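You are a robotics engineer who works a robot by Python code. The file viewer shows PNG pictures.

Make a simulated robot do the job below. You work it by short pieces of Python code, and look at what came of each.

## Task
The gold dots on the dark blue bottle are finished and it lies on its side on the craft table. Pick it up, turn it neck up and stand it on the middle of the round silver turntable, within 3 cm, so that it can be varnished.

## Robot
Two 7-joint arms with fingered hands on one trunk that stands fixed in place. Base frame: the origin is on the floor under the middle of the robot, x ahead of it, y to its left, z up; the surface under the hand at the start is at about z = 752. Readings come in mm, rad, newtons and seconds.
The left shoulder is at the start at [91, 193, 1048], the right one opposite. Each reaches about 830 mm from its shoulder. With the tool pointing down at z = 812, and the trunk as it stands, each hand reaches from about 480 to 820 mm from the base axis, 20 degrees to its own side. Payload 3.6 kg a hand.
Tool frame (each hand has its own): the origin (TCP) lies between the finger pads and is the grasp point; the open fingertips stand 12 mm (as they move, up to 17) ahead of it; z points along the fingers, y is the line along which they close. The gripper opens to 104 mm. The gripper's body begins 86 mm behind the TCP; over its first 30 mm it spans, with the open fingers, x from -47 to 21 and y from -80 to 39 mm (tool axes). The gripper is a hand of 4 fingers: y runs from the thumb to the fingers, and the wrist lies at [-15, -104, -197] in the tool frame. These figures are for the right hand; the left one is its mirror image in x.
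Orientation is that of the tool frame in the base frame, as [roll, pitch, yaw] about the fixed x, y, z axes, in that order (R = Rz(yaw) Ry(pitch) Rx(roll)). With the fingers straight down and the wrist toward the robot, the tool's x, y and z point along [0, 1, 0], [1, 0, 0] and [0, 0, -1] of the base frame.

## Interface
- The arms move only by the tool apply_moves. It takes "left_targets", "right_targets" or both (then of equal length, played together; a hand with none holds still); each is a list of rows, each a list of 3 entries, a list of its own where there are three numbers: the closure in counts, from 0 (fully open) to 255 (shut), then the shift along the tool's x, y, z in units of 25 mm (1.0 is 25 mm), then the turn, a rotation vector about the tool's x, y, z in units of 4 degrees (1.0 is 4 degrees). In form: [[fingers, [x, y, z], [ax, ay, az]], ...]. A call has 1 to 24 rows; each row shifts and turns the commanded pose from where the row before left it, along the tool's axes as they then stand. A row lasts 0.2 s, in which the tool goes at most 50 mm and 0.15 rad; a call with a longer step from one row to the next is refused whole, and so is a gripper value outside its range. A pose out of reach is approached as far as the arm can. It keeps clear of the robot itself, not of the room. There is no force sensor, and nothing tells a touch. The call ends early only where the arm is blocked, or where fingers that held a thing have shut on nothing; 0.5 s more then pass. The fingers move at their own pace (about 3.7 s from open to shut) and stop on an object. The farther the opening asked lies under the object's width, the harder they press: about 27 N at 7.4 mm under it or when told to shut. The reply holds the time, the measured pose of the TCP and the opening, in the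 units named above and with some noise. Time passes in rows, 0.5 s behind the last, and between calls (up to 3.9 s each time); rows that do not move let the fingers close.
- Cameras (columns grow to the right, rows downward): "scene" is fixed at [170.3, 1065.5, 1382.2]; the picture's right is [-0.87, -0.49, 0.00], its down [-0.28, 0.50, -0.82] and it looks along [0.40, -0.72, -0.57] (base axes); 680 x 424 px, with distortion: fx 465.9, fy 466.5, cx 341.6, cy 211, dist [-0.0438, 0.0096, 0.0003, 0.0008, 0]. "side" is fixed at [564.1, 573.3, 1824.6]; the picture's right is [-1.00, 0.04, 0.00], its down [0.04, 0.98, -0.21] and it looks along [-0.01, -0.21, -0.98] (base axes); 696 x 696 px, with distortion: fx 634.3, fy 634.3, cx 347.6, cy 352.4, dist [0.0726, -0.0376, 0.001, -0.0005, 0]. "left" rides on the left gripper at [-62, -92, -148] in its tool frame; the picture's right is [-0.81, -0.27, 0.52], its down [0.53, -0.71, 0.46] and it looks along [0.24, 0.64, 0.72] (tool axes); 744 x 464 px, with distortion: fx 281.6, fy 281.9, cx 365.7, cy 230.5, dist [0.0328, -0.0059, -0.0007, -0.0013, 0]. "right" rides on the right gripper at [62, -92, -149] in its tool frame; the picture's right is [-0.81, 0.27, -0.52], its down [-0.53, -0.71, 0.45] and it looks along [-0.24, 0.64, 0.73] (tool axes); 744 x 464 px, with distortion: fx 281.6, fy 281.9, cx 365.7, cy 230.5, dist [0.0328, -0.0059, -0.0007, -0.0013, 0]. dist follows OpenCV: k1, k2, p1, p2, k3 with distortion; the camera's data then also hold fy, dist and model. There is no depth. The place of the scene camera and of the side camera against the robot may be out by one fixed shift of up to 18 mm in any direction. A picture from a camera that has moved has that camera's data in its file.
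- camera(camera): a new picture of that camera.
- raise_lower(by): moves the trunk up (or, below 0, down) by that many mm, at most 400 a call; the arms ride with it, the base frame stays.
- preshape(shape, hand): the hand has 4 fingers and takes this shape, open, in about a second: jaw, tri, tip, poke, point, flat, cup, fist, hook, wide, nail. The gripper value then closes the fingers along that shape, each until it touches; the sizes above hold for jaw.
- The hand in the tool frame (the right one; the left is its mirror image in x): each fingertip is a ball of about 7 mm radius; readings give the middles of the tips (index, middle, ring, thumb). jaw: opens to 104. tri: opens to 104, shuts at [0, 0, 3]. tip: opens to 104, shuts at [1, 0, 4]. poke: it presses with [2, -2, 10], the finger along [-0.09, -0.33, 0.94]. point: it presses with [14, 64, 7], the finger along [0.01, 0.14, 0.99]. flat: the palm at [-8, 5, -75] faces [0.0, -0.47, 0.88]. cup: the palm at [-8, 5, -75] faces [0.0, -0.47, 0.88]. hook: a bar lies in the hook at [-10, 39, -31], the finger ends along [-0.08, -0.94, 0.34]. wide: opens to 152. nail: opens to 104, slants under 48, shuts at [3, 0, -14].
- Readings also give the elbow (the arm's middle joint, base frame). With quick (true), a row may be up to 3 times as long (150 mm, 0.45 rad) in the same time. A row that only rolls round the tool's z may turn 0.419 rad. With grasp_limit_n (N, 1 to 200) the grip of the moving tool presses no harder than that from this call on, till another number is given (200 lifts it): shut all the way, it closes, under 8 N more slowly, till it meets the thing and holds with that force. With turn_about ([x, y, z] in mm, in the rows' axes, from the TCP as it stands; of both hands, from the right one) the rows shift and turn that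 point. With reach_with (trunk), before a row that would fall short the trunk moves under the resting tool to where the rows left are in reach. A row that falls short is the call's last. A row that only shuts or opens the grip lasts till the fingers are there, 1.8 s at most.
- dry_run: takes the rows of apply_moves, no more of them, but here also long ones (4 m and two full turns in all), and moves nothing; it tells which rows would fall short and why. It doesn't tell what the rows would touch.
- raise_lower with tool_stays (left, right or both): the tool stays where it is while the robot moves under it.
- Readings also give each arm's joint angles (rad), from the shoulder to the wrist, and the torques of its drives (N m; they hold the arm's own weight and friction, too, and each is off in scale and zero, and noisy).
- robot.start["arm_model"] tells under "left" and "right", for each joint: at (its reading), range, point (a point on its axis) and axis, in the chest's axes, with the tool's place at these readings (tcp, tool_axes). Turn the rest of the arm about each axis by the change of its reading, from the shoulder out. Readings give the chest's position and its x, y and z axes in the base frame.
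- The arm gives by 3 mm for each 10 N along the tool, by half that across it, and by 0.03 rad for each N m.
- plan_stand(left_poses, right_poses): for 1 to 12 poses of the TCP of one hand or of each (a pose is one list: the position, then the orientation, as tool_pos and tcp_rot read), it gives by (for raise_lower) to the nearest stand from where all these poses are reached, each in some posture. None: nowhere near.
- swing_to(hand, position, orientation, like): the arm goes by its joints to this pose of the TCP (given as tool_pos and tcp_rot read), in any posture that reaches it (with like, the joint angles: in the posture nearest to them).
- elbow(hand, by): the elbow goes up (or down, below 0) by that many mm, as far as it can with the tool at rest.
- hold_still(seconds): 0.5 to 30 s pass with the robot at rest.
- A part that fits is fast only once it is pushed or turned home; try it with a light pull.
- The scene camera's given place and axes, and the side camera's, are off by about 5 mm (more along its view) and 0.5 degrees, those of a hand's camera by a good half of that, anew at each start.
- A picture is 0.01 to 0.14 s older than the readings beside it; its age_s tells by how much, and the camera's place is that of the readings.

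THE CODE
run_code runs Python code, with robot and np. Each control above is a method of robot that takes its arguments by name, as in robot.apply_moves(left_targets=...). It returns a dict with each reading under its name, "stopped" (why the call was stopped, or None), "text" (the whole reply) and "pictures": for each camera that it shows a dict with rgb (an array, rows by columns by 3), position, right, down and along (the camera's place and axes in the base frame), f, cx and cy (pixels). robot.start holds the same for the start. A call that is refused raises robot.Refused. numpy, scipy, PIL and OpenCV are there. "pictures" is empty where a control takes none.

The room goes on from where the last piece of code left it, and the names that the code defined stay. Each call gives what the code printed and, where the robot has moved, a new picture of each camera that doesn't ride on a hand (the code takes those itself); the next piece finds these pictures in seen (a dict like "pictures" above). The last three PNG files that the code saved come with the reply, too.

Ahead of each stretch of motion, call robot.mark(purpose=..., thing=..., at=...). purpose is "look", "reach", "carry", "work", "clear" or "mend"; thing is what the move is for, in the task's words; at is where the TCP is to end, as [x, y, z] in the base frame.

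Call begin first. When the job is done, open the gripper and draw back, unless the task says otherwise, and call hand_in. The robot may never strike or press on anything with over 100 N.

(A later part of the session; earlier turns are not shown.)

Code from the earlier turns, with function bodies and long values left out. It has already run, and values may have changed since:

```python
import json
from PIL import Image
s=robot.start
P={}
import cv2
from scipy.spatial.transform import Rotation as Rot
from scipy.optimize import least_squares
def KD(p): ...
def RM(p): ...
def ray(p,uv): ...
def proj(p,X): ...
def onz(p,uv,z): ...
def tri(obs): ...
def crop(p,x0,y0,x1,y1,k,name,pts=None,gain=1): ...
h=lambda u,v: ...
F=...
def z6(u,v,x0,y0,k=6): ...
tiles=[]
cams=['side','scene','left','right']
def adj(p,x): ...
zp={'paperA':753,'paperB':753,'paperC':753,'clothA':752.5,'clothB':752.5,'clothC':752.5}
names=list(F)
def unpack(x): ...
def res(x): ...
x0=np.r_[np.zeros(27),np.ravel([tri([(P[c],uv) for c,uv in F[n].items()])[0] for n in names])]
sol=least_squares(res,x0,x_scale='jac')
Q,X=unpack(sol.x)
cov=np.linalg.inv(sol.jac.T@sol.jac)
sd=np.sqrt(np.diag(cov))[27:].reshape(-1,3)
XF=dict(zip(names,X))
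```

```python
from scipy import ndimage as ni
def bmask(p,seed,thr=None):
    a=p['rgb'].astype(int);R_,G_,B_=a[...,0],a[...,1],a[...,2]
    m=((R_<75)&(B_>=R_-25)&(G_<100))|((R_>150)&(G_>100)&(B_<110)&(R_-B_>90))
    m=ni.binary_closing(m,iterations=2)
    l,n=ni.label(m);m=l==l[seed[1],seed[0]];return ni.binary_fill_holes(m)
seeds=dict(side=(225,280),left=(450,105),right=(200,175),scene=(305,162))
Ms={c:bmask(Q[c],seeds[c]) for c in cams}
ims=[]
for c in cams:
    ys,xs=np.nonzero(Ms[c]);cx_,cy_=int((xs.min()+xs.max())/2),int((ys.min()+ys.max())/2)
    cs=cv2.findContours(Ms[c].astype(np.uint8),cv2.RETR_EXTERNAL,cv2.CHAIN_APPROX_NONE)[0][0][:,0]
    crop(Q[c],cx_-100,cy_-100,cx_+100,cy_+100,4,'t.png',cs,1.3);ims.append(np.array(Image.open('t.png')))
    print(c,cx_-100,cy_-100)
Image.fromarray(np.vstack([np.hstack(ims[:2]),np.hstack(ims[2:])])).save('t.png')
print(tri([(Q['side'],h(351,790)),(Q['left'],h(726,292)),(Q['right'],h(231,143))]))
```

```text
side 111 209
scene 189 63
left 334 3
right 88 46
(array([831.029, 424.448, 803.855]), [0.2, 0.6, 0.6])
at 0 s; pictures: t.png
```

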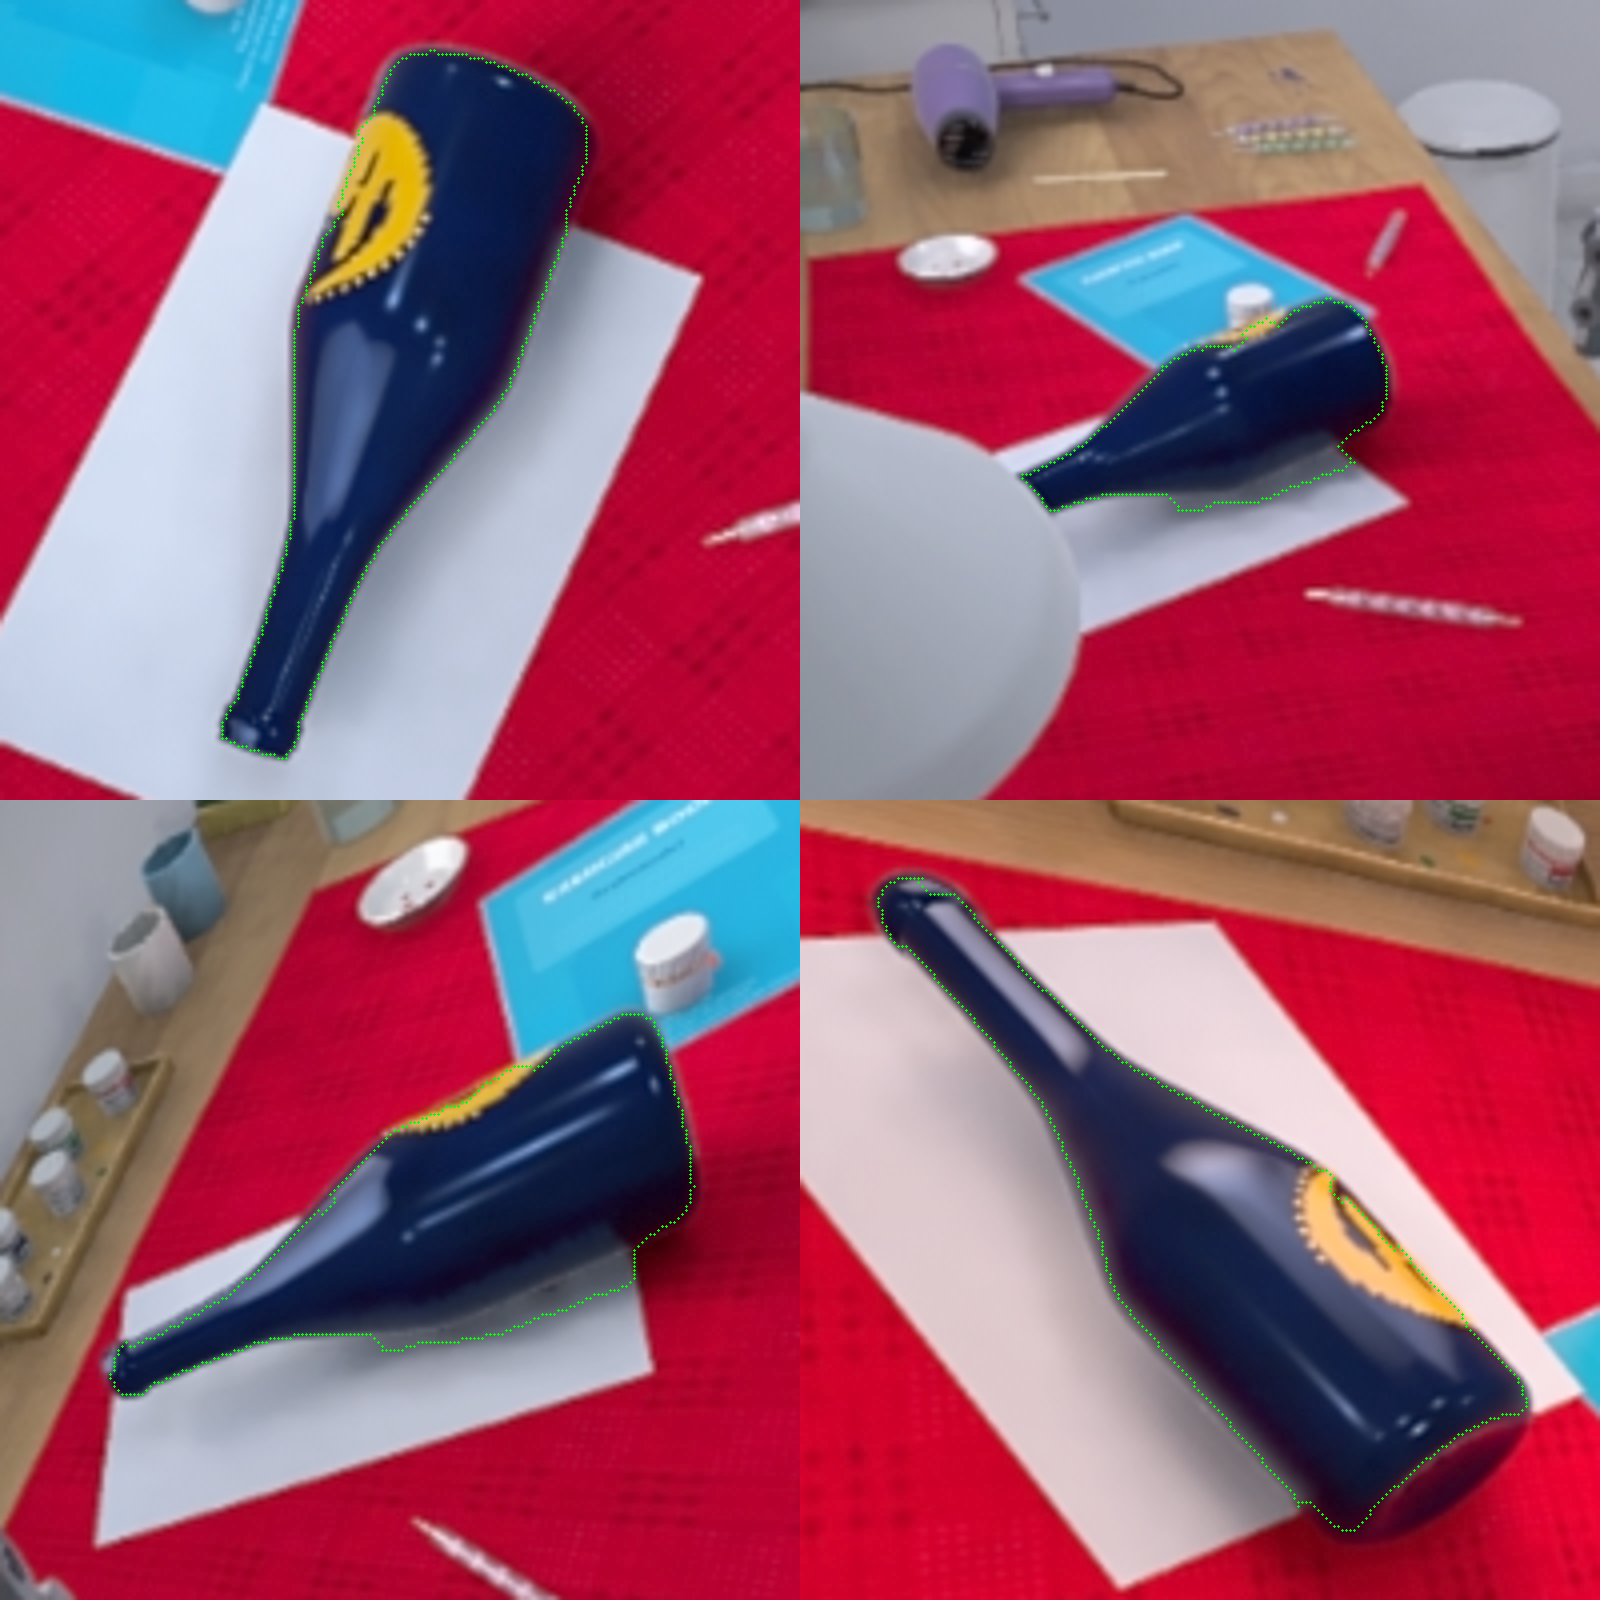

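```python
S={'side':[z6(u,v,111,209,4) for u,v in [(430,46),(490,56),(550,86),(585,116),(592,150),(575,205),(547,297),(518,375),(470,445),(400,526),(358,590),(325,665),(300,742),(258,754),(220,725),(243,665),(279,560),(291,480),(292,400),(293,330),(318,250),(368,114),(386,66)]],
'scene':[z6(u-800,v,189,63,4) for u,v in [(1330,297),(1372,326),(1391,380),(1378,418),(1290,308),(1195,345),(1150,376),(1100,428),(1050,461),(1075,505),(1130,496)]],
'left':[z6(u,v-800,334,3,4) for u,v in [(630,1010),(575,1034),(668,1050),(690,1120),(697,1180),(400,1122),(330,1185),(250,1270),(180,1320),(104,1365),(128,1398),(200,1370),(300,1336)]],
'right':[z6(u-800,v-800,88,46,4) for u,v in [(905,868),(868,905),(960,1008),(1040,1105),(1085,1200),(1120,1305),(1200,1397),(1280,1490),(1370,1542),(1450,1520),(1510,1465),(1533,1405),(1490,1340),(1400,1244),(1290,1148),(1200,1104),(1110,1048),(1030,968)]]}
def prof(x):
    R,L1,L2,r2,r3,r4,L=x[5:12]
    return np.array([[0,0],[0,R-7],[2,R-2],[7,R],[L1,R],[L2,r2],[L-15,r3],[L-13,r4],[L-2,r4],[L,r4-2],[L,0]])
def axis(x): return np.array([np.cos(x[3])*np.cos(x[4]),np.sin(x[3])*np.cos(x[4]),np.sin(x[4])])
def sdf(pts,b,a,pr):
    d=pts-b;s_=d@a;r=np.linalg.norm(d-np.outer(s_,a),axis=1);q=np.c_[s_,r]
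    dm=np.full(len(q),1e9)
    for A,B in zip(pr[:-1],pr[1:]):
        t=np.clip((q-A)@(B-A)/((B-A)@(B-A)),0,1);dm=np.minimum(dm,np.linalg.norm(q-A-np.outer(t,B-A),axis=1))
    ins=(s_>0)&(s_<pr[-1,0])&(r<np.interp(s_,pr[1:-1,0],pr[1:-1,1]))
    return np.where(ins,-dm,dm)
def rayres(rays,b,a,pr):
    out=[]
    for o,d in rays:
        t=(b+a*150-o)@d+np.arange(-170,170,.7)
        out.append(sdf(o+np.outer(t,d),b,a,pr).min())
    return np.array(out)
rays=[ray(Q[c],uv) for c in S for uv in S[c]]
x0=np.array([735,150,798,1.23,0,45,125,205,18,14,15,295.])
sb=least_squares(lambda x:rayres(rays,x[:3],axis(x),prof(x)),x0,x_scale=[1,1,1,.01,.01]+[1]*7,loss='soft_l1',diff_step=1e-4)
xb=sb.x;print(xb,np.degrees(xb[3:5]),sb.fun.round(1))
B0=xb[:3];A0=axis(xb);PR=prof(xb)
def rings(b,a,pr=None,n=40):
    pr=PR if pr is None else pr
    e1=np.cross(a,[.1,.9,.4]);e1/=np.linalg.norm(e1);e2=np.cross(a,e1);t=np.linspace(0,2*np.pi,n,endpoint=False)
    return np.vstack([b+a*s_+r*(np.outer(np.cos(t),e1)+np.outer(np.sin(t),e2)) for s_,r in pr[[1,3,4,5,8]]])
ims=[]
for c,(x_,y_) in zip(cams,[(111,209),(189,63),(334,3),(88,46)]):
    crop(Q[c],x_,y_,x_+200,y_+200,4,'t.png',proj(Q[c],rings(B0,A0)),1.3);ims.append(np.array(Image.open('t.png')))
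Image.fromarray(np.vstack([np.hstack(ims[:2]),np.hstack(ims[2:])])).save('t.png')
# lamp
print('lamp base',onz(Q['left'],h(345,818),775))
for z in [1000,1050,1100,1150,1200]:
    pts=[onz(Q['side'],h(*uv),z) for uv in [(840,1307),(716,1390),(961,1388)]]
    print(z,np.array(pts).round(),proj(Q['scene'],pts).round()*2)
```

```text
[737.76  149.232 800.558   1.236  -0.003  46.477 118.509 204.531  16.735  13.506  15.784 293.489] [70.792 -0.189] [ 0.3  1.5  0.6 -0.5 -1.6 -0.6  1.4  1.   1.7  0.9  0.4 -0.1  0.1  0.  -0.3  1.2  0.6  0.  -0.1 -0.2 -0.9 -0.4 -0.4 -0.8 -1.  -1.3 -3.1 -0.2 -0.4 -0.1 -2.2
 -2.4  0.3  1.2 -0.4  1.4  0.4  1.  -0.9  3.3  2.9  2.  -1.9 -0.  -2.4  0.4 -1.2  1.3  0.3 -0.8 -0.3 -2.4 -0.4  0.5  2.4 -1.7  3.8  2.4 -1.6  0.7  0.4  0.3
 -1.4 -0.1  0.3]
lamp base [ 518.954 1040.144  775.   ]
1000 [[ 483.  771. 1000.]
 [ 557.  813. 1000.]
 [ 415.  816. 1000.]] [[482. 532.]
 [344. 532.]
 [528. 622.]]
1050 [[ 487.  760. 1050.]
 [ 557.  798. 1050.]
 [ 424.  801. 1050.]] [[478. 454.]
 [344. 454.]
 [520. 532.]]
1100 [[ 492.  748. 1100.]
 [ 558.  784. 1100.]
 [ 433.  787. 1100.]] [[474. 372.]
 [344. 372.]
 [514. 436.]]
1150 [[ 497.  737. 1150.]
 [ 558.  770. 1150.]
 [ 442.  773. 1150.]] [[468. 282.]
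 [344. 282.]
 [506. 334.]]
1200 [[ 502.  725. 1200.]
 [ 558.  756. 1200.]
 [ 451.  758. 1200.]] [[464. 186.]
 [344. 186.]
 [500. 226.]]
at 0 s; pictures: t.png
```

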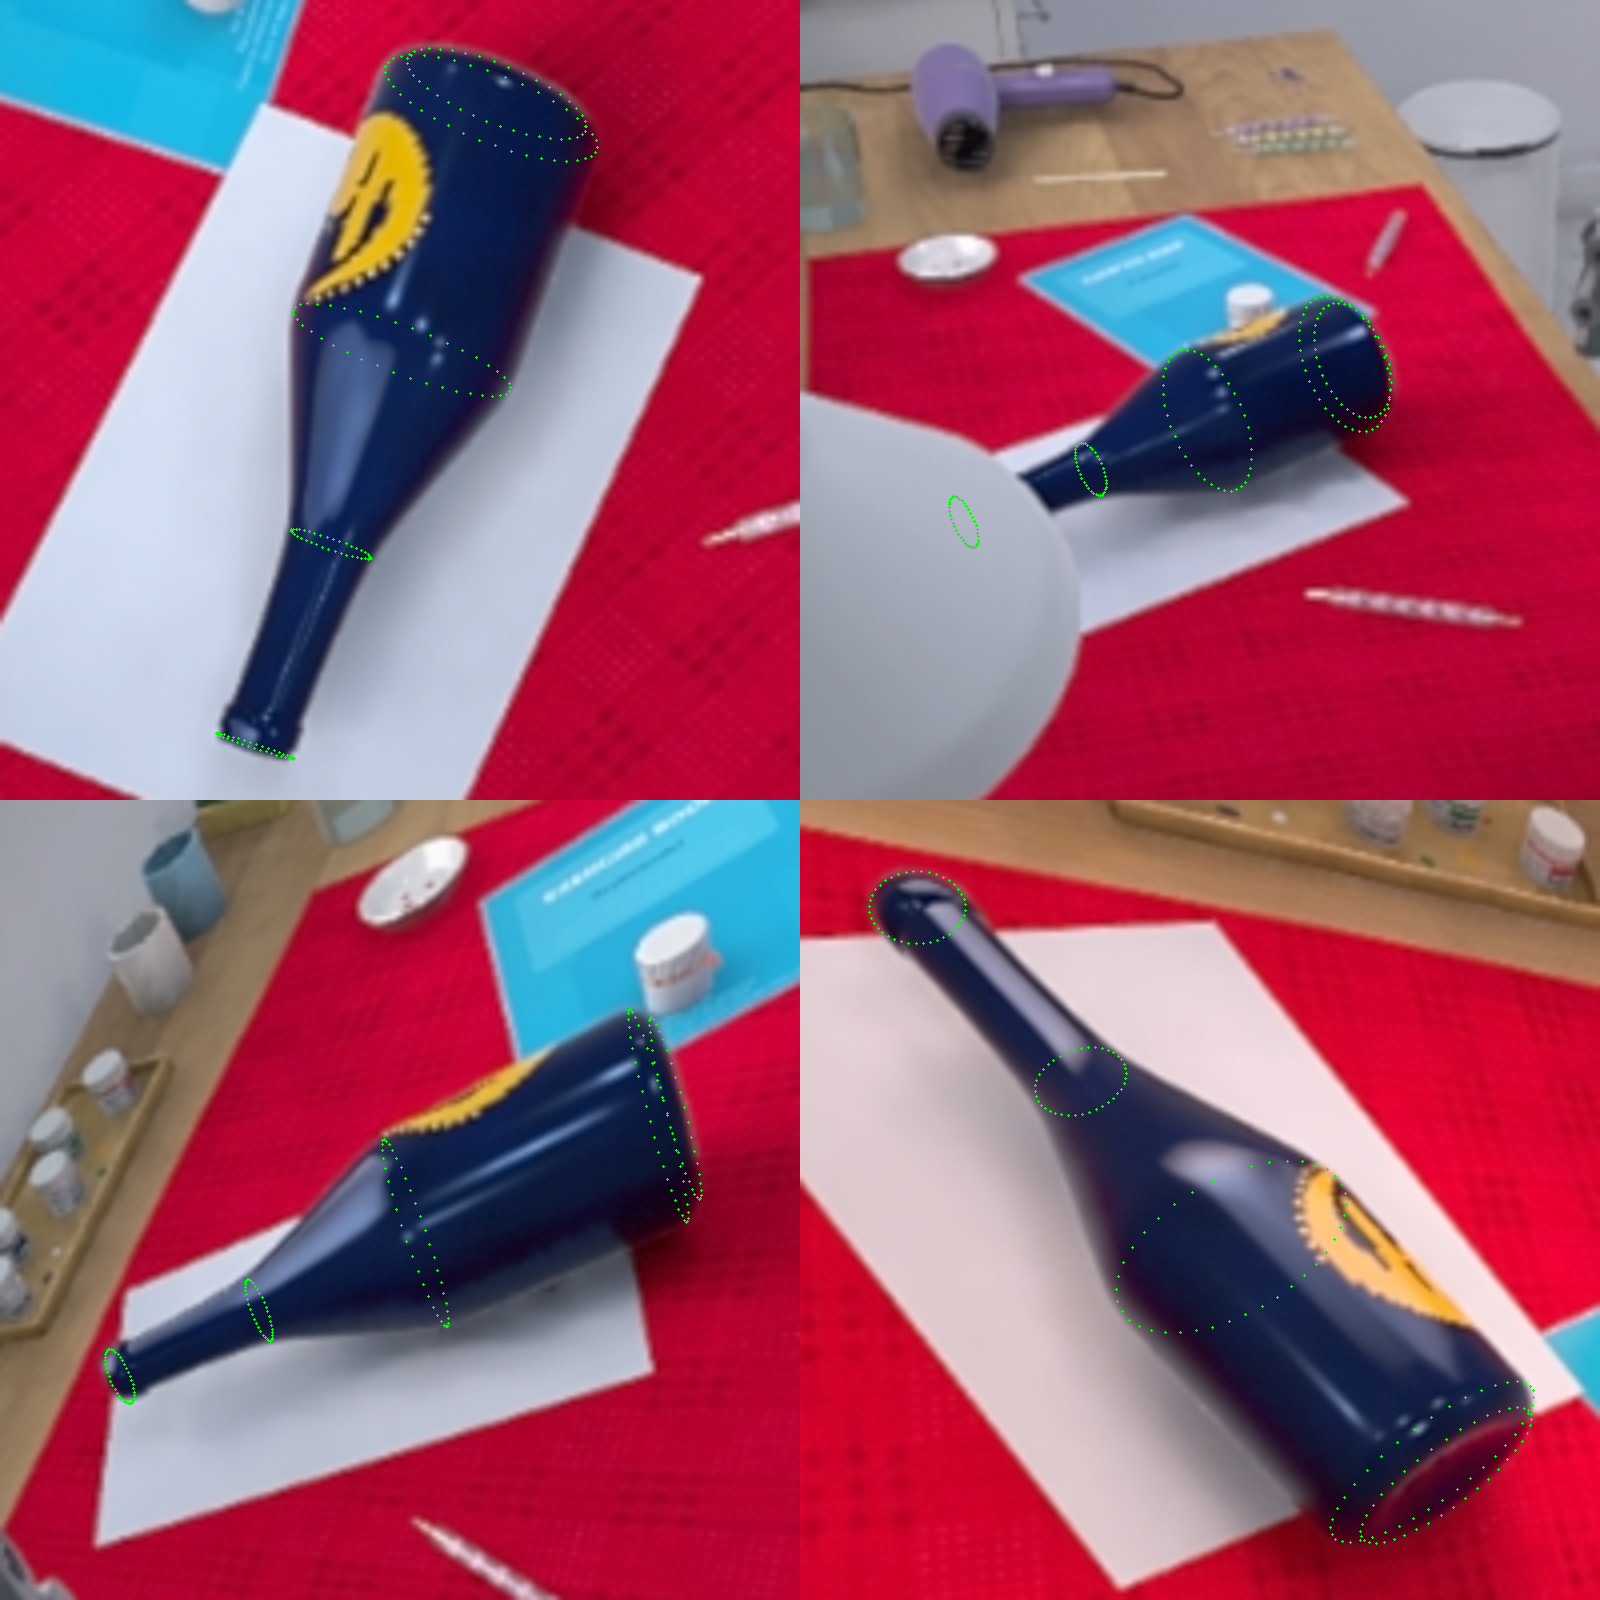

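```python
def pose(r,hand='left'): return np.array(r[hand+'_tool_pos'],float),Rot.from_euler('xyz',r[hand+'_tcp_rot']).as_matrix()
p0,R0=pose(s)
t=np.linspace(0,2*np.pi,60)
circ=np.c_[0*t,46.5*np.cos(t),-15+46.5*np.sin(t)]
pts=np.vstack([circ,s['left_fingertips'],[[8,5,-75]]])
crop(Q['scene'],370,30,530,180,8,'a.png',proj(Q['scene'],p0+pts@R0.T),1.5)
pr_,Rr=pose(s,'right')
pts=np.vstack([circ,s['right_fingertips'],[[-8,5,-75]]])
crop(Q['side'],250,0,450,100,7,'b.png',proj(Q['side'],pr_+pts@Rr.T),1.3)
crop(Q['scene'],80,110,290,300,6,'c.png',None,1)
```

```text
at 0 s; pictures: a.png, b.png, c.png
```

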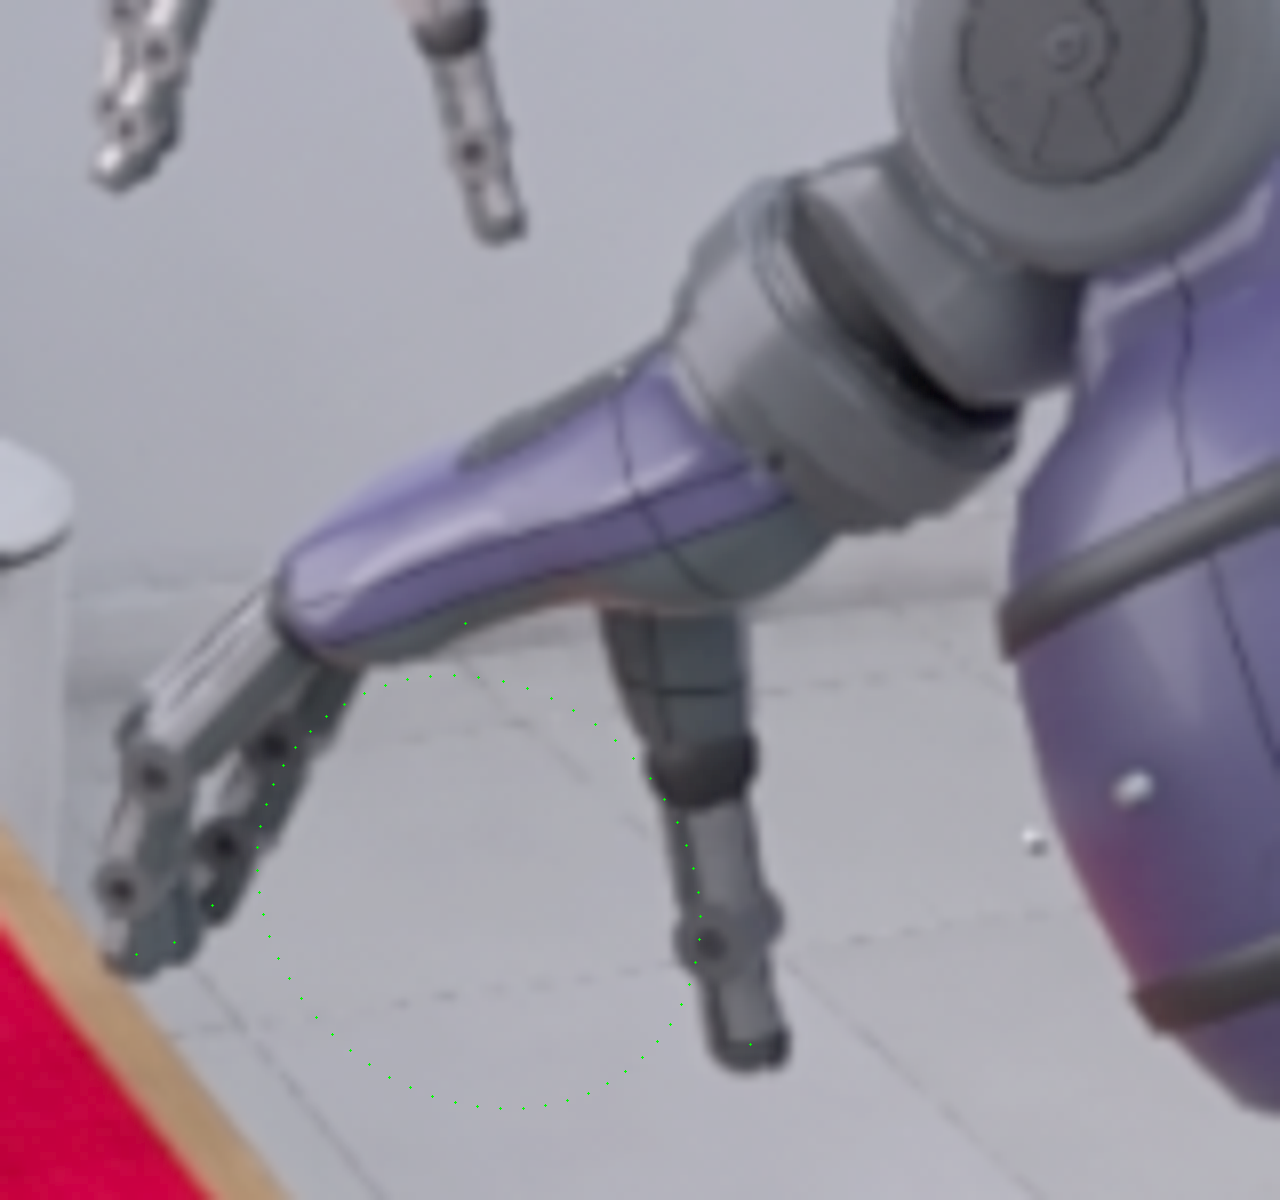

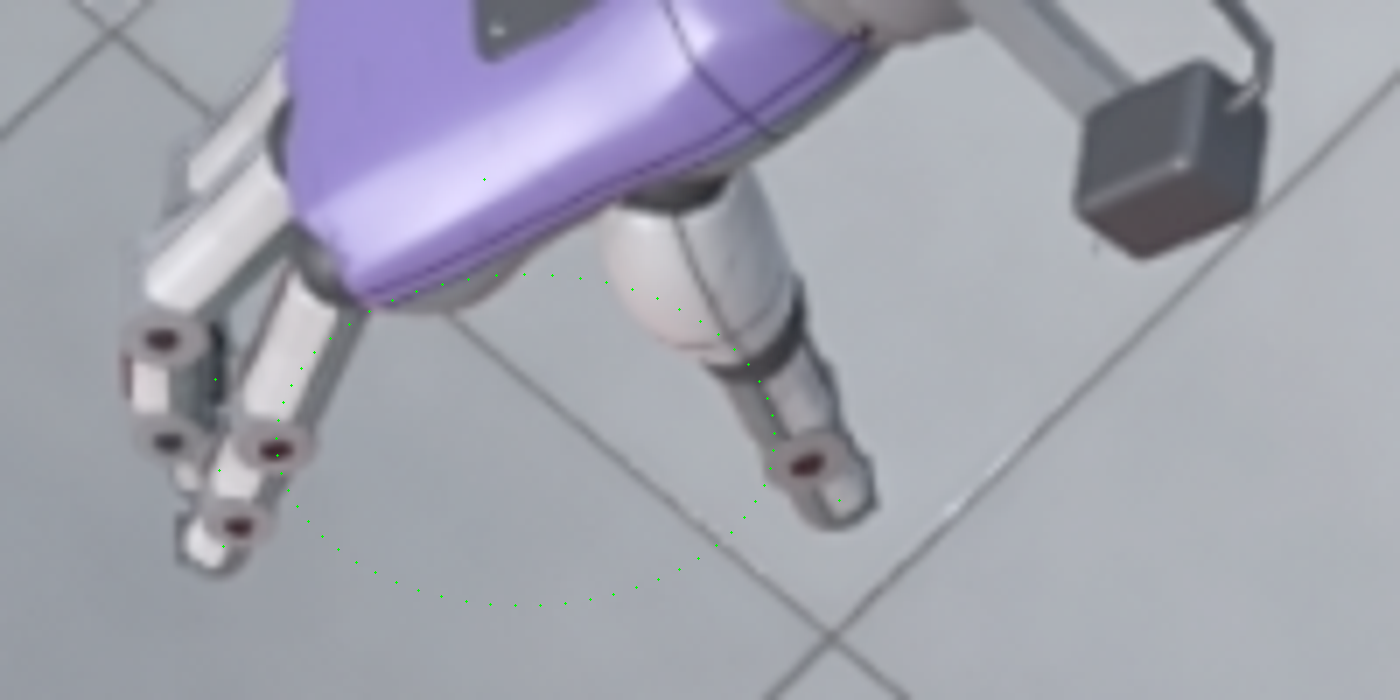

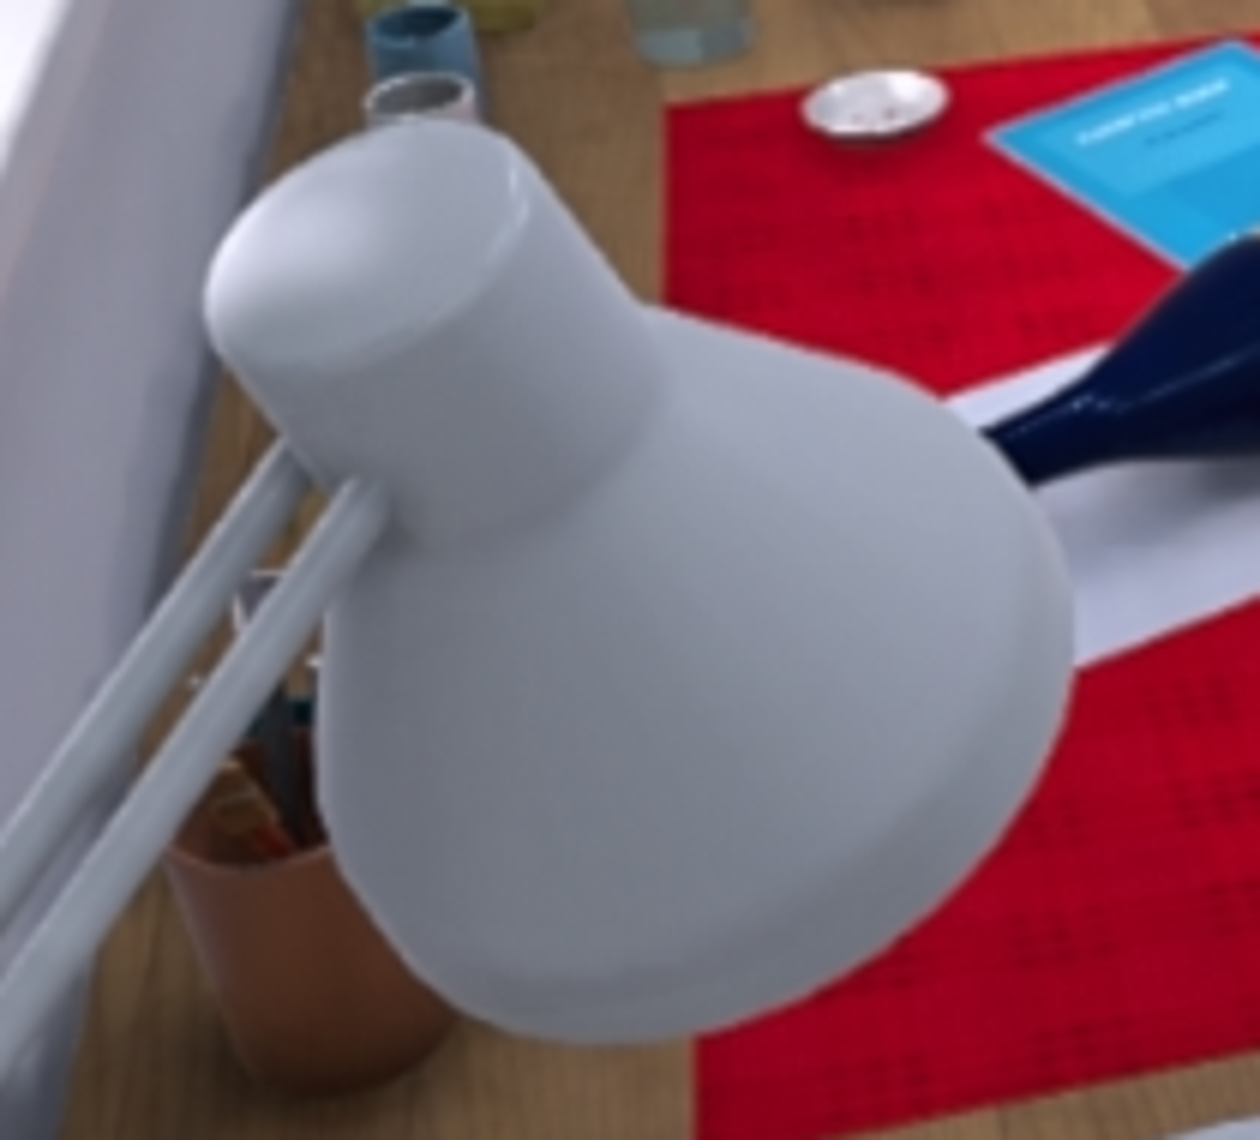

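```python
# finger joints in the tool frame
def intool(p,uv,pp,R,x):
    o,d=ray(p,uv);o=R.T@(o-pp);d=R.T@d;return o+d*(x-o[0])/d[0]
for n,uv,x in [('thIP',(712,942),8),('thMCP',(700,775),0),('iPIP',(272,745),-2),('iDIP',(222,846),0),('rPIP',(152,775),39),('rDIP',(120,888),36)]:
    print(n,intool(Q['scene'],z6(*uv,370,30,8),p0,R0,x))
# lamp rim
lr=[ray(Q['scene'],z6(u,v,80,110)) for u,v in [(1035,490),(1075,620),(1040,780),(930,915),(780,1010),(620,1045),(490,1020),(400,950),(940,398)]]+[ray(Q['side'],h(*uv)) for uv in [(840,1307),(716,1390),(961,1388),(760,1333),(920,1333)]]
def lres(x):
    n=np.array([x[3],x[4],1]);n/=np.linalg.norm(n)
    pr=np.array([[0,0],[0,x[5]],[18,x[5]-3],[18,0]])
    return rayres(lr,x[:3],n,pr)
sl=least_squares(lres,[485,835,1040,0.05,.5,78],diff_step=1e-4,x_scale=[1,1,1,.01,.01,1]);print(sl.x,sl.fun)
LC=sl.x[:3];Ln=np.array([*sl.x[3:5],1]);Ln/=np.linalg.norm(Ln)
e1=np.cross(Ln,[1,0,0]);e1/=np.linalg.norm(e1);e2=np.cross(Ln,e1);RIM=LC+sl.x[5]*(np.outer(np.cos(t),e1)+np.outer(np.sin(t),e2))
TT=np.array([456.4,713.4,822.])
print(RIM.min(0),RIM.max(0),'clear',sdf(RIM,TT,np.array([0,0,1.]),PR).min(),sdf(RIM,TT+[0,0,40],np.array([0,0,1.]),PR).min())
a=np.array([np.cos(xb[3]),np.sin(xb[3]),0]);Rg=np.c_[a,np.cross([0,0,-1],a),[0,0,-1]]
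SG=88;DEP=10
pg=np.r_[B0[:2],800]+a*SG+[0,0,-DEP]
def Rup(hd):
    z=np.array([np.cos(np.radians(hd)),np.sin(np.radians(hd)),0]);x=np.array([0,0,1.]);return np.c_[x,np.cross(z,x),z]
Rf=Rup(71);pf=TT+[0,0,SG]+Rf[:,2]*DEP
def rows(p,R,poses,g):
    out=[]
    for i,(q,Rq) in enumerate(poses):
        out.append([g[i] if hasattr(g,'__len__') else g,(R.T@(q-p)/25).tolist(),(np.degrees(Rot.from_matrix(R.T@Rq).as_rotvec())/4).tolist()]);p,R=q,Rq
    return out
print(pg,pf)
d=robot.dry_run(left_targets=rows(p0,R0,[(pg+[0,0,130],Rg),(pg,Rg),(pg+[0,0,100],Rg),(pf+[30,-120,50],Rf),(pf+[0,0,25],Rf),(pf,Rf),(pf-Rf[:,2]*130,Rf)],0));print(d)
eul=lambda R:Rot.from_matrix(R).as_euler('xyz').tolist()
print(robot.plan_stand(left_poses=[list(pg)+eul(Rg),list(pf)+eul(Rf)]))
```

```text
thIP [  8.    -51.031 -21.643]
thMCP [  0.    -41.921 -51.143]
iPIP [ -2.     45.835 -37.015]
iDIP [  0.     54.273 -13.482]
rPIP [ 39.     54.095 -45.082]
rDIP [ 36.     60.832 -17.968]
[ 498.234  808.265 1081.442   -0.054    0.487   68.346] [-0.652 -0.44  -0.064 -0.944 -0.869 -0.667 -0.026  0.706 -1.345  1.308 -1.784  1.415  0.199  0.735]
[ 429.992  746.838 1051.347] [ 566.475  869.701 1111.505] clear 25.03024053212563 25.875746216072674
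[766.713 232.332 790.   ] [459.656 722.855 910.   ]
{'stopped': None, 'text': 'left hand would fall short: row 1, 2, 3 (row 1: joint 2 at its end (1 is at the shoulder); short by 32.0 mm and 0.017 rad; another posture of the arm reaches the last pose; with reach_with the robot looks for a place from which the rows are in reach)\nleft fingertips at the last pose, as now bent (base frame): [[473.0, 584.0, 905.0], [474.0, 584.0, 922.0], [474.0, 580.0, 939.0], [362.0, 621.0, 911.0]]', 'left hand would fall short': 'row 1, 2, 3 (row 1: joint 2 at its end (1 is at the shoulder); short by 32.0 mm and 0.017 rad; another posture of the arm reaches the last pose; with reach_with the robot looks for a place from which the rows are in reach)', 'left fingertips at the last pose, as now bent (base frame)': [[473.0, 584.0, 905.0], [474.0, 584.0, 922.0], [474.0, 580.0, 939.0], [362.0, 621.0, 911.0]], 'pictures': {}}
solution.py:74: UserWarning: Gimbal lock detected. Setting third angle to zero since it is not possible to uniquely determine all angles.
{'stopped': None, 'text': 'by: -200.0', 'by': -200.0, 'pictures': {}}
at 0 s; pictures: scene, side
```

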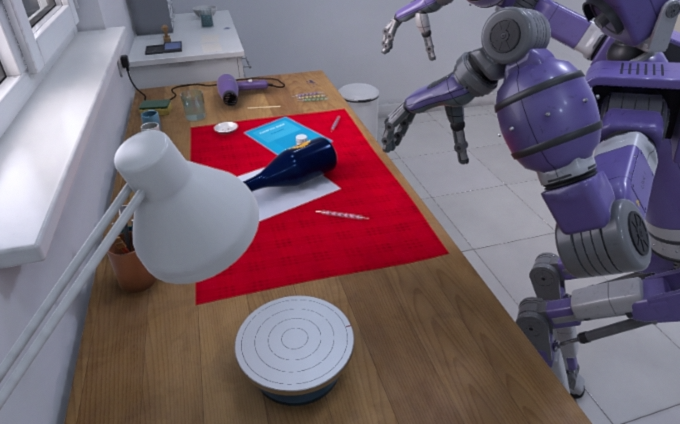

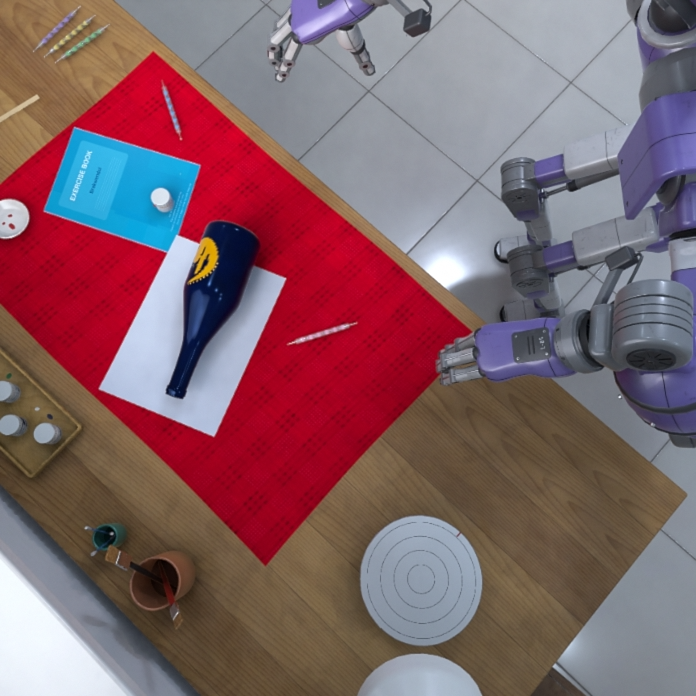

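```python
import warnings;warnings.filterwarnings('ignore')
AM={k:{a:np.array(b) for a,b in v.items()} for k,v in s['arm_model'].items()}
CP=np.array(s['chest position']);CA=np.array(s['chest axes']).T
def rv(ax,t):
    K=np.array([[0,-ax[2],ax[1]],[ax[2],0,-ax[0]],[-ax[1],ax[0],0]])/np.linalg.norm(ax)
    return np.eye(3)+np.sin(t)*K+(1-np.cos(t))*K@K
def fk(q,hand='left',cp=None,ca=None):
    m=AM[hand];R=CA.copy() if ca is None else ca.copy();T=CP.copy() if cp is None else cp.copy();J=[];A=[]
    for i in range(7):
        J.append(R@m['point'][i]+T);A.append(R@m['axis'][i])
        Ri=rv(m['axis'][i],q[i]-m['at'][i]);T=T+R@(m['point'][i]-Ri@m['point'][i]);R=R@Ri
    return R@m['tcp']+T,R@m['tool_axes'].T,np.array(J),np.array(A)
q0=np.array(s['left_joint angles']);print(fk(q0)[:3])
lo,hi=AM['left']['range'].T
def ik(p,R,q,it=60,**k):
    q=np.array(q,float)
    for _ in range(it):
        pp,RR,J,A=fk(q,**k)
        e=np.r_[(p-pp)/300,Rot.from_matrix(R@RR.T).as_rotvec()]
        if np.linalg.norm(e)<2e-4:break
        Jm=np.vstack([np.cross(A,pp-J).T/300,A.T])
        dq=Jm.T@np.linalg.solve(Jm@Jm.T+1e-3*np.eye(6),e)
        dq*=min(1,.4/np.abs(dq).max());q=np.clip(q+dq,lo,hi)
    return q,np.linalg.norm(e)
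rng=np.random.default_rng(0)
def allik(p,R,n=150,**k):
    out=[]
    for _ in range(n):
        q,e=ik(p,R,rng.uniform(lo,hi),**k)
        if e<1e-3 and all(np.abs(q-o).max()>.3 for o in out):out.append(q)
    return sorted(out,key=lambda q:(q[5]>0,q[2]))
for nm,p,R in [('pre',pg+[0,0,110],Rg),('grasp',pg,Rg),('place',pf,Rf)]:
    print(nm)
    for q in allik(p,R):print(q.round(2),fk(q)[2][3].round(),np.minimum(q-lo,hi-q).min().round(2))
print(fk(s['right_joint angles'],'right')[2])
```

```text
(array([ 375.497,  427.945, 1028.335]), array([[-0.002,  1.   ,  0.001],
       [ 1.   ,  0.002, -0.   ],
       [-0.   ,  0.001, -1.   ]]), array([[  90.444,  124.606, 1047.204],
       [  90.417,  192.606, 1047.204],
       [  87.807,  283.796, 1026.294],
       [ 100.015,  502.193,  999.54 ],
       [ 160.277,  501.884, 1075.099],
       [ 271.004,  442.759, 1225.514],
       [ 304.094,  442.795, 1181.627]]))
pre
[ 2.4   0.4  -2.03  0.59  2.15 -0.9  -0.26] [ 384.  291. 1097.] 0.54
[ 2.16  0.41 -1.17  0.59  1.36 -1.13 -0.22] [ 387.  292. 1051.] 0.55
[ 2.04  0.31 -0.59  0.59  0.86 -1.28 -0.29] [ 392.  274. 1026.] 0.55
[ 2.    0.21 -0.18  0.59  0.48 -1.36 -0.39] [ 397.  252. 1016.] 0.55
[ 2.01  0.06  0.33  0.59  0.01 -1.39 -0.55] [ 401.  221. 1018.] 0.46
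[ 2.05 -0.02  0.67  0.59 -0.31 -1.38 -0.66] [ 403.  203. 1027.] 0.38
[ 2.27 -0.13  1.54  0.59 -1.1  -1.21 -0.86] [ 403.  181. 1072.] 0.27
[ 2.42 -0.09  2.12  0.59 -1.65 -1.04 -0.9 ] [ 398.  189. 1105.] 0.31
[ 2.51 -0.    2.57  0.58 -2.11 -0.91 -0.85] [ 394.  208. 1123.] 0.0
[ 2.51  0.31 -2.57  0.59 -0.4   0.8   2.72] [ 385.  273. 1120.] 0.0
[ 2.44  0.38 -2.21  0.59 -0.8   0.86  2.83] [ 384.  286. 1106.] 0.17
[ 2.24  0.43 -1.43  0.59 -1.55  1.06  2.93] [ 386.  296. 1065.] 0.07
[ 2.07  0.35 -0.75  0.59 -2.15  1.24  2.88] [ 391.  280. 1032.] 0.13
[ 1.99  0.14  0.04  0.59 -2.86  1.38  2.68] [ 399.  239. 1015.] 0.0
[ 2.05 -0.02  0.63  0.59  2.86  1.38  2.5 ] [ 403.  205. 1026.] 0.0
[ 2.11 -0.08  0.93  0.59  2.59  1.34  2.41] [ 404.  192. 1039.] 0.28
[ 2.37 -0.11  1.93  0.59  1.68  1.1   2.25] [ 400.  184. 1094.] 0.29
[ 2.51 -0.    2.57  0.59  1.03  0.91  2.3 ] [ 394.  208. 1123.] 0.0
grasp
[ 2.28  0.35 -2.35  0.57  2.53 -0.66 -0.41] [ 391.  280. 1054.] 0.21
[ 2.21  0.4  -2.03  0.57  2.16 -0.72 -0.31] [ 388.  289. 1040.] 0.53
[ 2.11  0.42 -1.67  0.57  1.8  -0.81 -0.26] [ 386.  294. 1022.] 0.53
[ 2.03  0.42 -1.36  0.57  1.52 -0.9  -0.25] [ 384.  293. 1006.] 0.53
[ 1.95  0.39 -1.03  0.57  1.24 -0.98 -0.27] [384. 287. 990.] 0.53
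[ 1.87  0.32 -0.66  0.57  0.92 -1.07 -0.33] [384. 275. 974.] 0.54
[ 1.83  0.25 -0.36  0.57  0.67 -1.14 -0.4 ] [385. 261. 965.] 0.53
[ 1.81  0.17 -0.05  0.57  0.4  -1.18 -0.48] [387. 244. 960.] 0.54
[ 1.83  0.06  0.34  0.57  0.06 -1.21 -0.61] [391. 222. 962.] 0.46
[ 1.87 -0.01  0.64  0.57 -0.21 -1.2  -0.7 ] [394. 206. 970.] 0.39
[ 1.99 -0.11  1.23  0.57 -0.72 -1.13 -0.87] [400. 186. 996.] 0.29
[ 2.1  -0.12  1.63  0.57 -1.07 -1.03 -0.95] [ 402.  183. 1018.] 0.28
[ 2.22 -0.09  2.06  0.57 -1.45 -0.91 -1.  ] [ 404.  190. 1042.] 0.31
[ 2.32  0.    2.57  0.57 -1.97 -0.77 -0.97] [ 403.  209. 1063.] 0.0
[ 2.32  0.3  -2.57  0.57 -0.34  0.63  2.64] [ 393.  271. 1062.] 0.0
[ 2.22  0.39 -2.09  0.57 -0.91  0.71  2.81] [ 389.  288. 1043.] 0.19
[ 2.11  0.42 -1.65  0.57 -1.36  0.82  2.88] [ 386.  294. 1021.] 0.12
[ 1.99  0.41 -1.21  0.57 -1.75  0.93  2.89] [384. 291. 999.] 0.12
[ 1.9   0.36 -0.83  0.57 -2.07  1.03  2.84] [384. 281. 981.] 0.16
[ 1.83  0.25 -0.33  0.57 -2.49  1.14  2.74] [385. 260. 965.] 0.26
[ 1.81  0.13  0.09  0.57 -2.86  1.2   2.62] [388. 236. 960.] 0.0
[ 1.88 -0.03  0.72  0.57  2.86  1.2   2.41] [395. 202. 973.] 0.0
[ 1.97 -0.1   1.14  0.57  2.5   1.14  2.29] [399. 188. 992.] 0.3
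[ 2.06 -0.12  1.46  0.57  2.22  1.07  2.22] [ 401.  183. 1009.] 0.28
[ 2.25 -0.07  2.19  0.57  1.56  0.87  2.14] [ 404.  194. 1048.] 0.33
[2.32 0.   2.57 0.57 1.17 0.77 2.17] [ 403.  209. 1063.] 0.0
place
[ 2.86  1.97 -2.35  1.66 -0.54 -0.42  0.3 ] [ 22. 488. 967.] 0.1
[ 2.51  1.87 -2.18  1.66 -0.67 -0.51  0.61] [  30.  498. 1009.] 0.39
[ 2.    1.81 -1.83  1.66 -0.73 -0.62  0.84] [  44.  503. 1048.] 0.74
[ 1.32  1.81 -1.32  1.66 -0.75 -0.73  1.04] [  66.  503. 1087.] 0.76
[ 0.95  1.84 -1.06  1.66 -0.74 -0.8   1.15] [  84.  500. 1108.] 0.72
[-0.48  2.57 -0.88  1.66 -0.26 -1.37  2.21] [ 321.  382. 1143.] 0.0
[ 0.48  1.96 -0.8   1.66 -0.7  -0.94  1.35] [ 124.  489. 1143.] 0.6
[-0.2   2.36 -0.76  1.66 -0.45 -1.26  1.89] [ 255.  427. 1173.] 0.21
[ 0.13  0.95  0.72  1.66  0.   -0.33 -0.56] [ 32. 458. 891.] 0.85
[ 0.    1.03  0.72  1.66 -0.23 -0.34 -0.21] [ 25. 470. 917.] 0.85
[ 0.23  0.88  0.73  1.66  0.21 -0.34 -0.86] [ 41. 446. 870.] 0.85
[-0.19  1.13  0.76  1.66 -0.47 -0.39  0.18] [ 22. 483. 953.] 0.85
[ 0.4   0.76  0.77  1.66  0.5  -0.4  -1.35] [ 65. 422. 835.] 0.85
[-0.48  1.23  0.88  1.66 -0.63 -0.47  0.5 ] [ 26. 495. 993.] 0.67
[ 0.69  0.55  0.9   1.66  0.72 -0.6  -1.91] [126. 376. 795.] 0.85
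[ 1.1   0.33  1.16  1.66  0.71 -0.91 -2.42] [232. 318. 798.] 0.58
[-1.15  1.33  1.32  1.66 -0.73 -0.62  0.84] [  44.  503. 1049.] 0.0
[ 1.58  0.21  1.52  1.66  0.5  -1.21 -2.91] [337. 287. 878.] 0.09
[ 1.95  0.24  1.79  1.66  0.28 -1.36  3.  ] [376. 296. 971.] 0.0
[ 2.53  0.49  2.19  1.66 -0.16 -1.4   2.35] [ 344.  361. 1120.] 0.38
[ 1.43  1.8  -1.4   1.66  2.4   0.71 -2.13] [  62.  503. 1081.] 0.47
[ 0.9   1.85 -1.03  1.66  2.41  0.81 -1.97] [  88.  499. 1112.] 0.46
[-0.45  2.54 -0.87  1.66  2.86  1.36 -0.97] [ 315.  387. 1148.] 0.0
[ 0.49  1.96 -0.81  1.66  2.44  0.93 -1.8 ] [ 123.  490. 1142.] 0.42
[ 0.02  2.2  -0.72  1.66  2.58  1.15 -1.46] [ 204.  455. 1174.] 0.28
[ 0.46  0.71  0.8   1.66 -2.57  0.44  1.66] [ 76. 413. 824.] 0.3
[-0.38  1.21  0.83  1.66  2.55  0.45 -2.73] [ 24. 492. 981.] 0.28
[ 0.7   0.54  0.91  1.66 -2.41  0.61  1.21] [129. 373. 794.] 0.45
[-0.78  1.3   1.06  1.66  2.44  0.55 -2.45] [  34.  500. 1023.] 0.37
[ 0.96  0.39  1.07  1.66 -2.41  0.81  0.87] [197. 335. 789.] 0.46
[-1.15  1.33  1.32  1.66  2.41  0.62 -2.3 ] [  44.  503. 1049.] 0.0
[ 1.41  0.23  1.38  1.66 -2.55  1.12  0.41] [305. 293. 842.] 0.31
[ 1.93  0.24  1.78  1.66 -2.85  1.35 -0.12] [375. 295. 966.] 0.01
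[ 2.69  0.6   2.27  1.66  2.86  1.36 -0.97] [ 315.  387. 1148.] 0.0
[[  90.544 -124.594 1047.204]
 [  90.571 -192.594 1047.204]
 [ 178.341 -213.162 1072.299]
 [ 386.658 -234.094 1141.041]
 [ 431.05  -158.455 1181.848]
 [ 467.975   19.951 1253.542]
 [ 501.049   20.021 1209.643]]
at 0 s; pictures: none, as the robot has not moved
```

```python
for nm,p,R in [('pre',pg+[0,0,110],Rg),('grasp',pg,Rg),('place',pf,Rf)]:
    print(nm,robot.plan_stand(left_poses=[list(p)+eul(R)])['text'])
from scipy.spatial.transform import Slerp
from scipy.special import comb
def bez(C,u):
    C=np.array(C,float);n=len(C)-1;u=np.atleast_1d(u)
    return sum(np.outer(comb(n,i)*u**i*(1-u)**(n-i),C[i]) for i in range(n+1))
def ease(n,a=.25,b=.3):
    t=(np.arange(n)+.5)/n;v=np.minimum(1,np.minimum(t/a if a else 1,(1-t)/b if b else 1));c=np.cumsum(v);return c/c[-1]
def slerp(Ra,Rb,u): return Ra@Rot.from_rotvec(Rot.from_matrix(Ra.T@Rb).as_rotvec()*u).as_matrix()
def curve(C,Ra,Rb,n,r0=0,r1=1,a=.25,b=.3):
    uu=np.linspace(0,1,400);pts=bez(C,uu);L=np.r_[0,np.cumsum(np.linalg.norm(np.diff(pts,axis=0),axis=1))]
    e=ease(n,a,b);ps=bez(C,np.interp(e*L[-1],L,uu))
    return [(p,slerp(Ra,Rb,np.clip((k-r0)/(r1-r0),0,1))) for p,k in zip(ps,e)]
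pre=pg+[0,0,90]
for C in [[p0,[600,400,1000],pre+[0,0,70],pre],[p0,[520,420,940],pre+[-50,40,50],pre],[p0,[500,330,960],pre+[-30,0,50],pre],[p0,[450,330,920],pre+[-60,0,40],pre],[p0,pre]]:
    ps=curve(C,R0,Rg,16)+[(pg,Rg),(pg+[0,0,100],Rg),(pf+[30,-120,50],Rf),(pf+[0,0,25],Rf),(pf,Rf),(pf-Rf[:,2]*130,Rf)]
    print(robot.dry_run(left_targets=rows(p0,R0,ps,0))['text'].split('\n')[0])
```

```text
pre by: None
grasp by: -200.0
place by: 0.0
left hand would fall short: row 13, 14, 15, 16, 17, 18 (row 13: joint 2 at its end (1 is at the shoulder); short by 14.0 mm and 0.017 rad; another posture of the arm reaches the last pose; with reach_with the robot looks for a place from which the rows are in reach)
left hand would fall short: row 14, 15, 16, 17, 18 (row 14: joint 2 at its end (1 is at the shoulder); short by 13.0 mm and 0.017 rad; another posture of the arm reaches the last pose; with reach_with the robot looks for a place from which the rows are in reach)
left hand would fall short: row 14, 15, 16, 17, 18 (row 14: joint 2 at its end (1 is at the shoulder); short by 15.0 mm and 0.017 rad; another posture of the arm reaches the last pose; with reach_with the robot looks for a place from which the rows are in reach)
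left hand would fall short: row 14, 15, 16, 17, 18 (row 14: joint 2 at its end (1 is at the shoulder); short by 8.0 mm and 0.0 rad; another posture of the arm reaches the last pose; with reach_with the robot looks for a place from which the rows are in reach)
left hand would fall short: row 14, 15, 16, 17, 18 (row 14: joint 2 at its end (1 is at the shoulder); short by 8.0 mm and 0.0 rad; another posture of the arm reaches the last pose; with reach_with the robot looks for a place from which the rows are in reach)
at 0 s; pictures: scene, side
```

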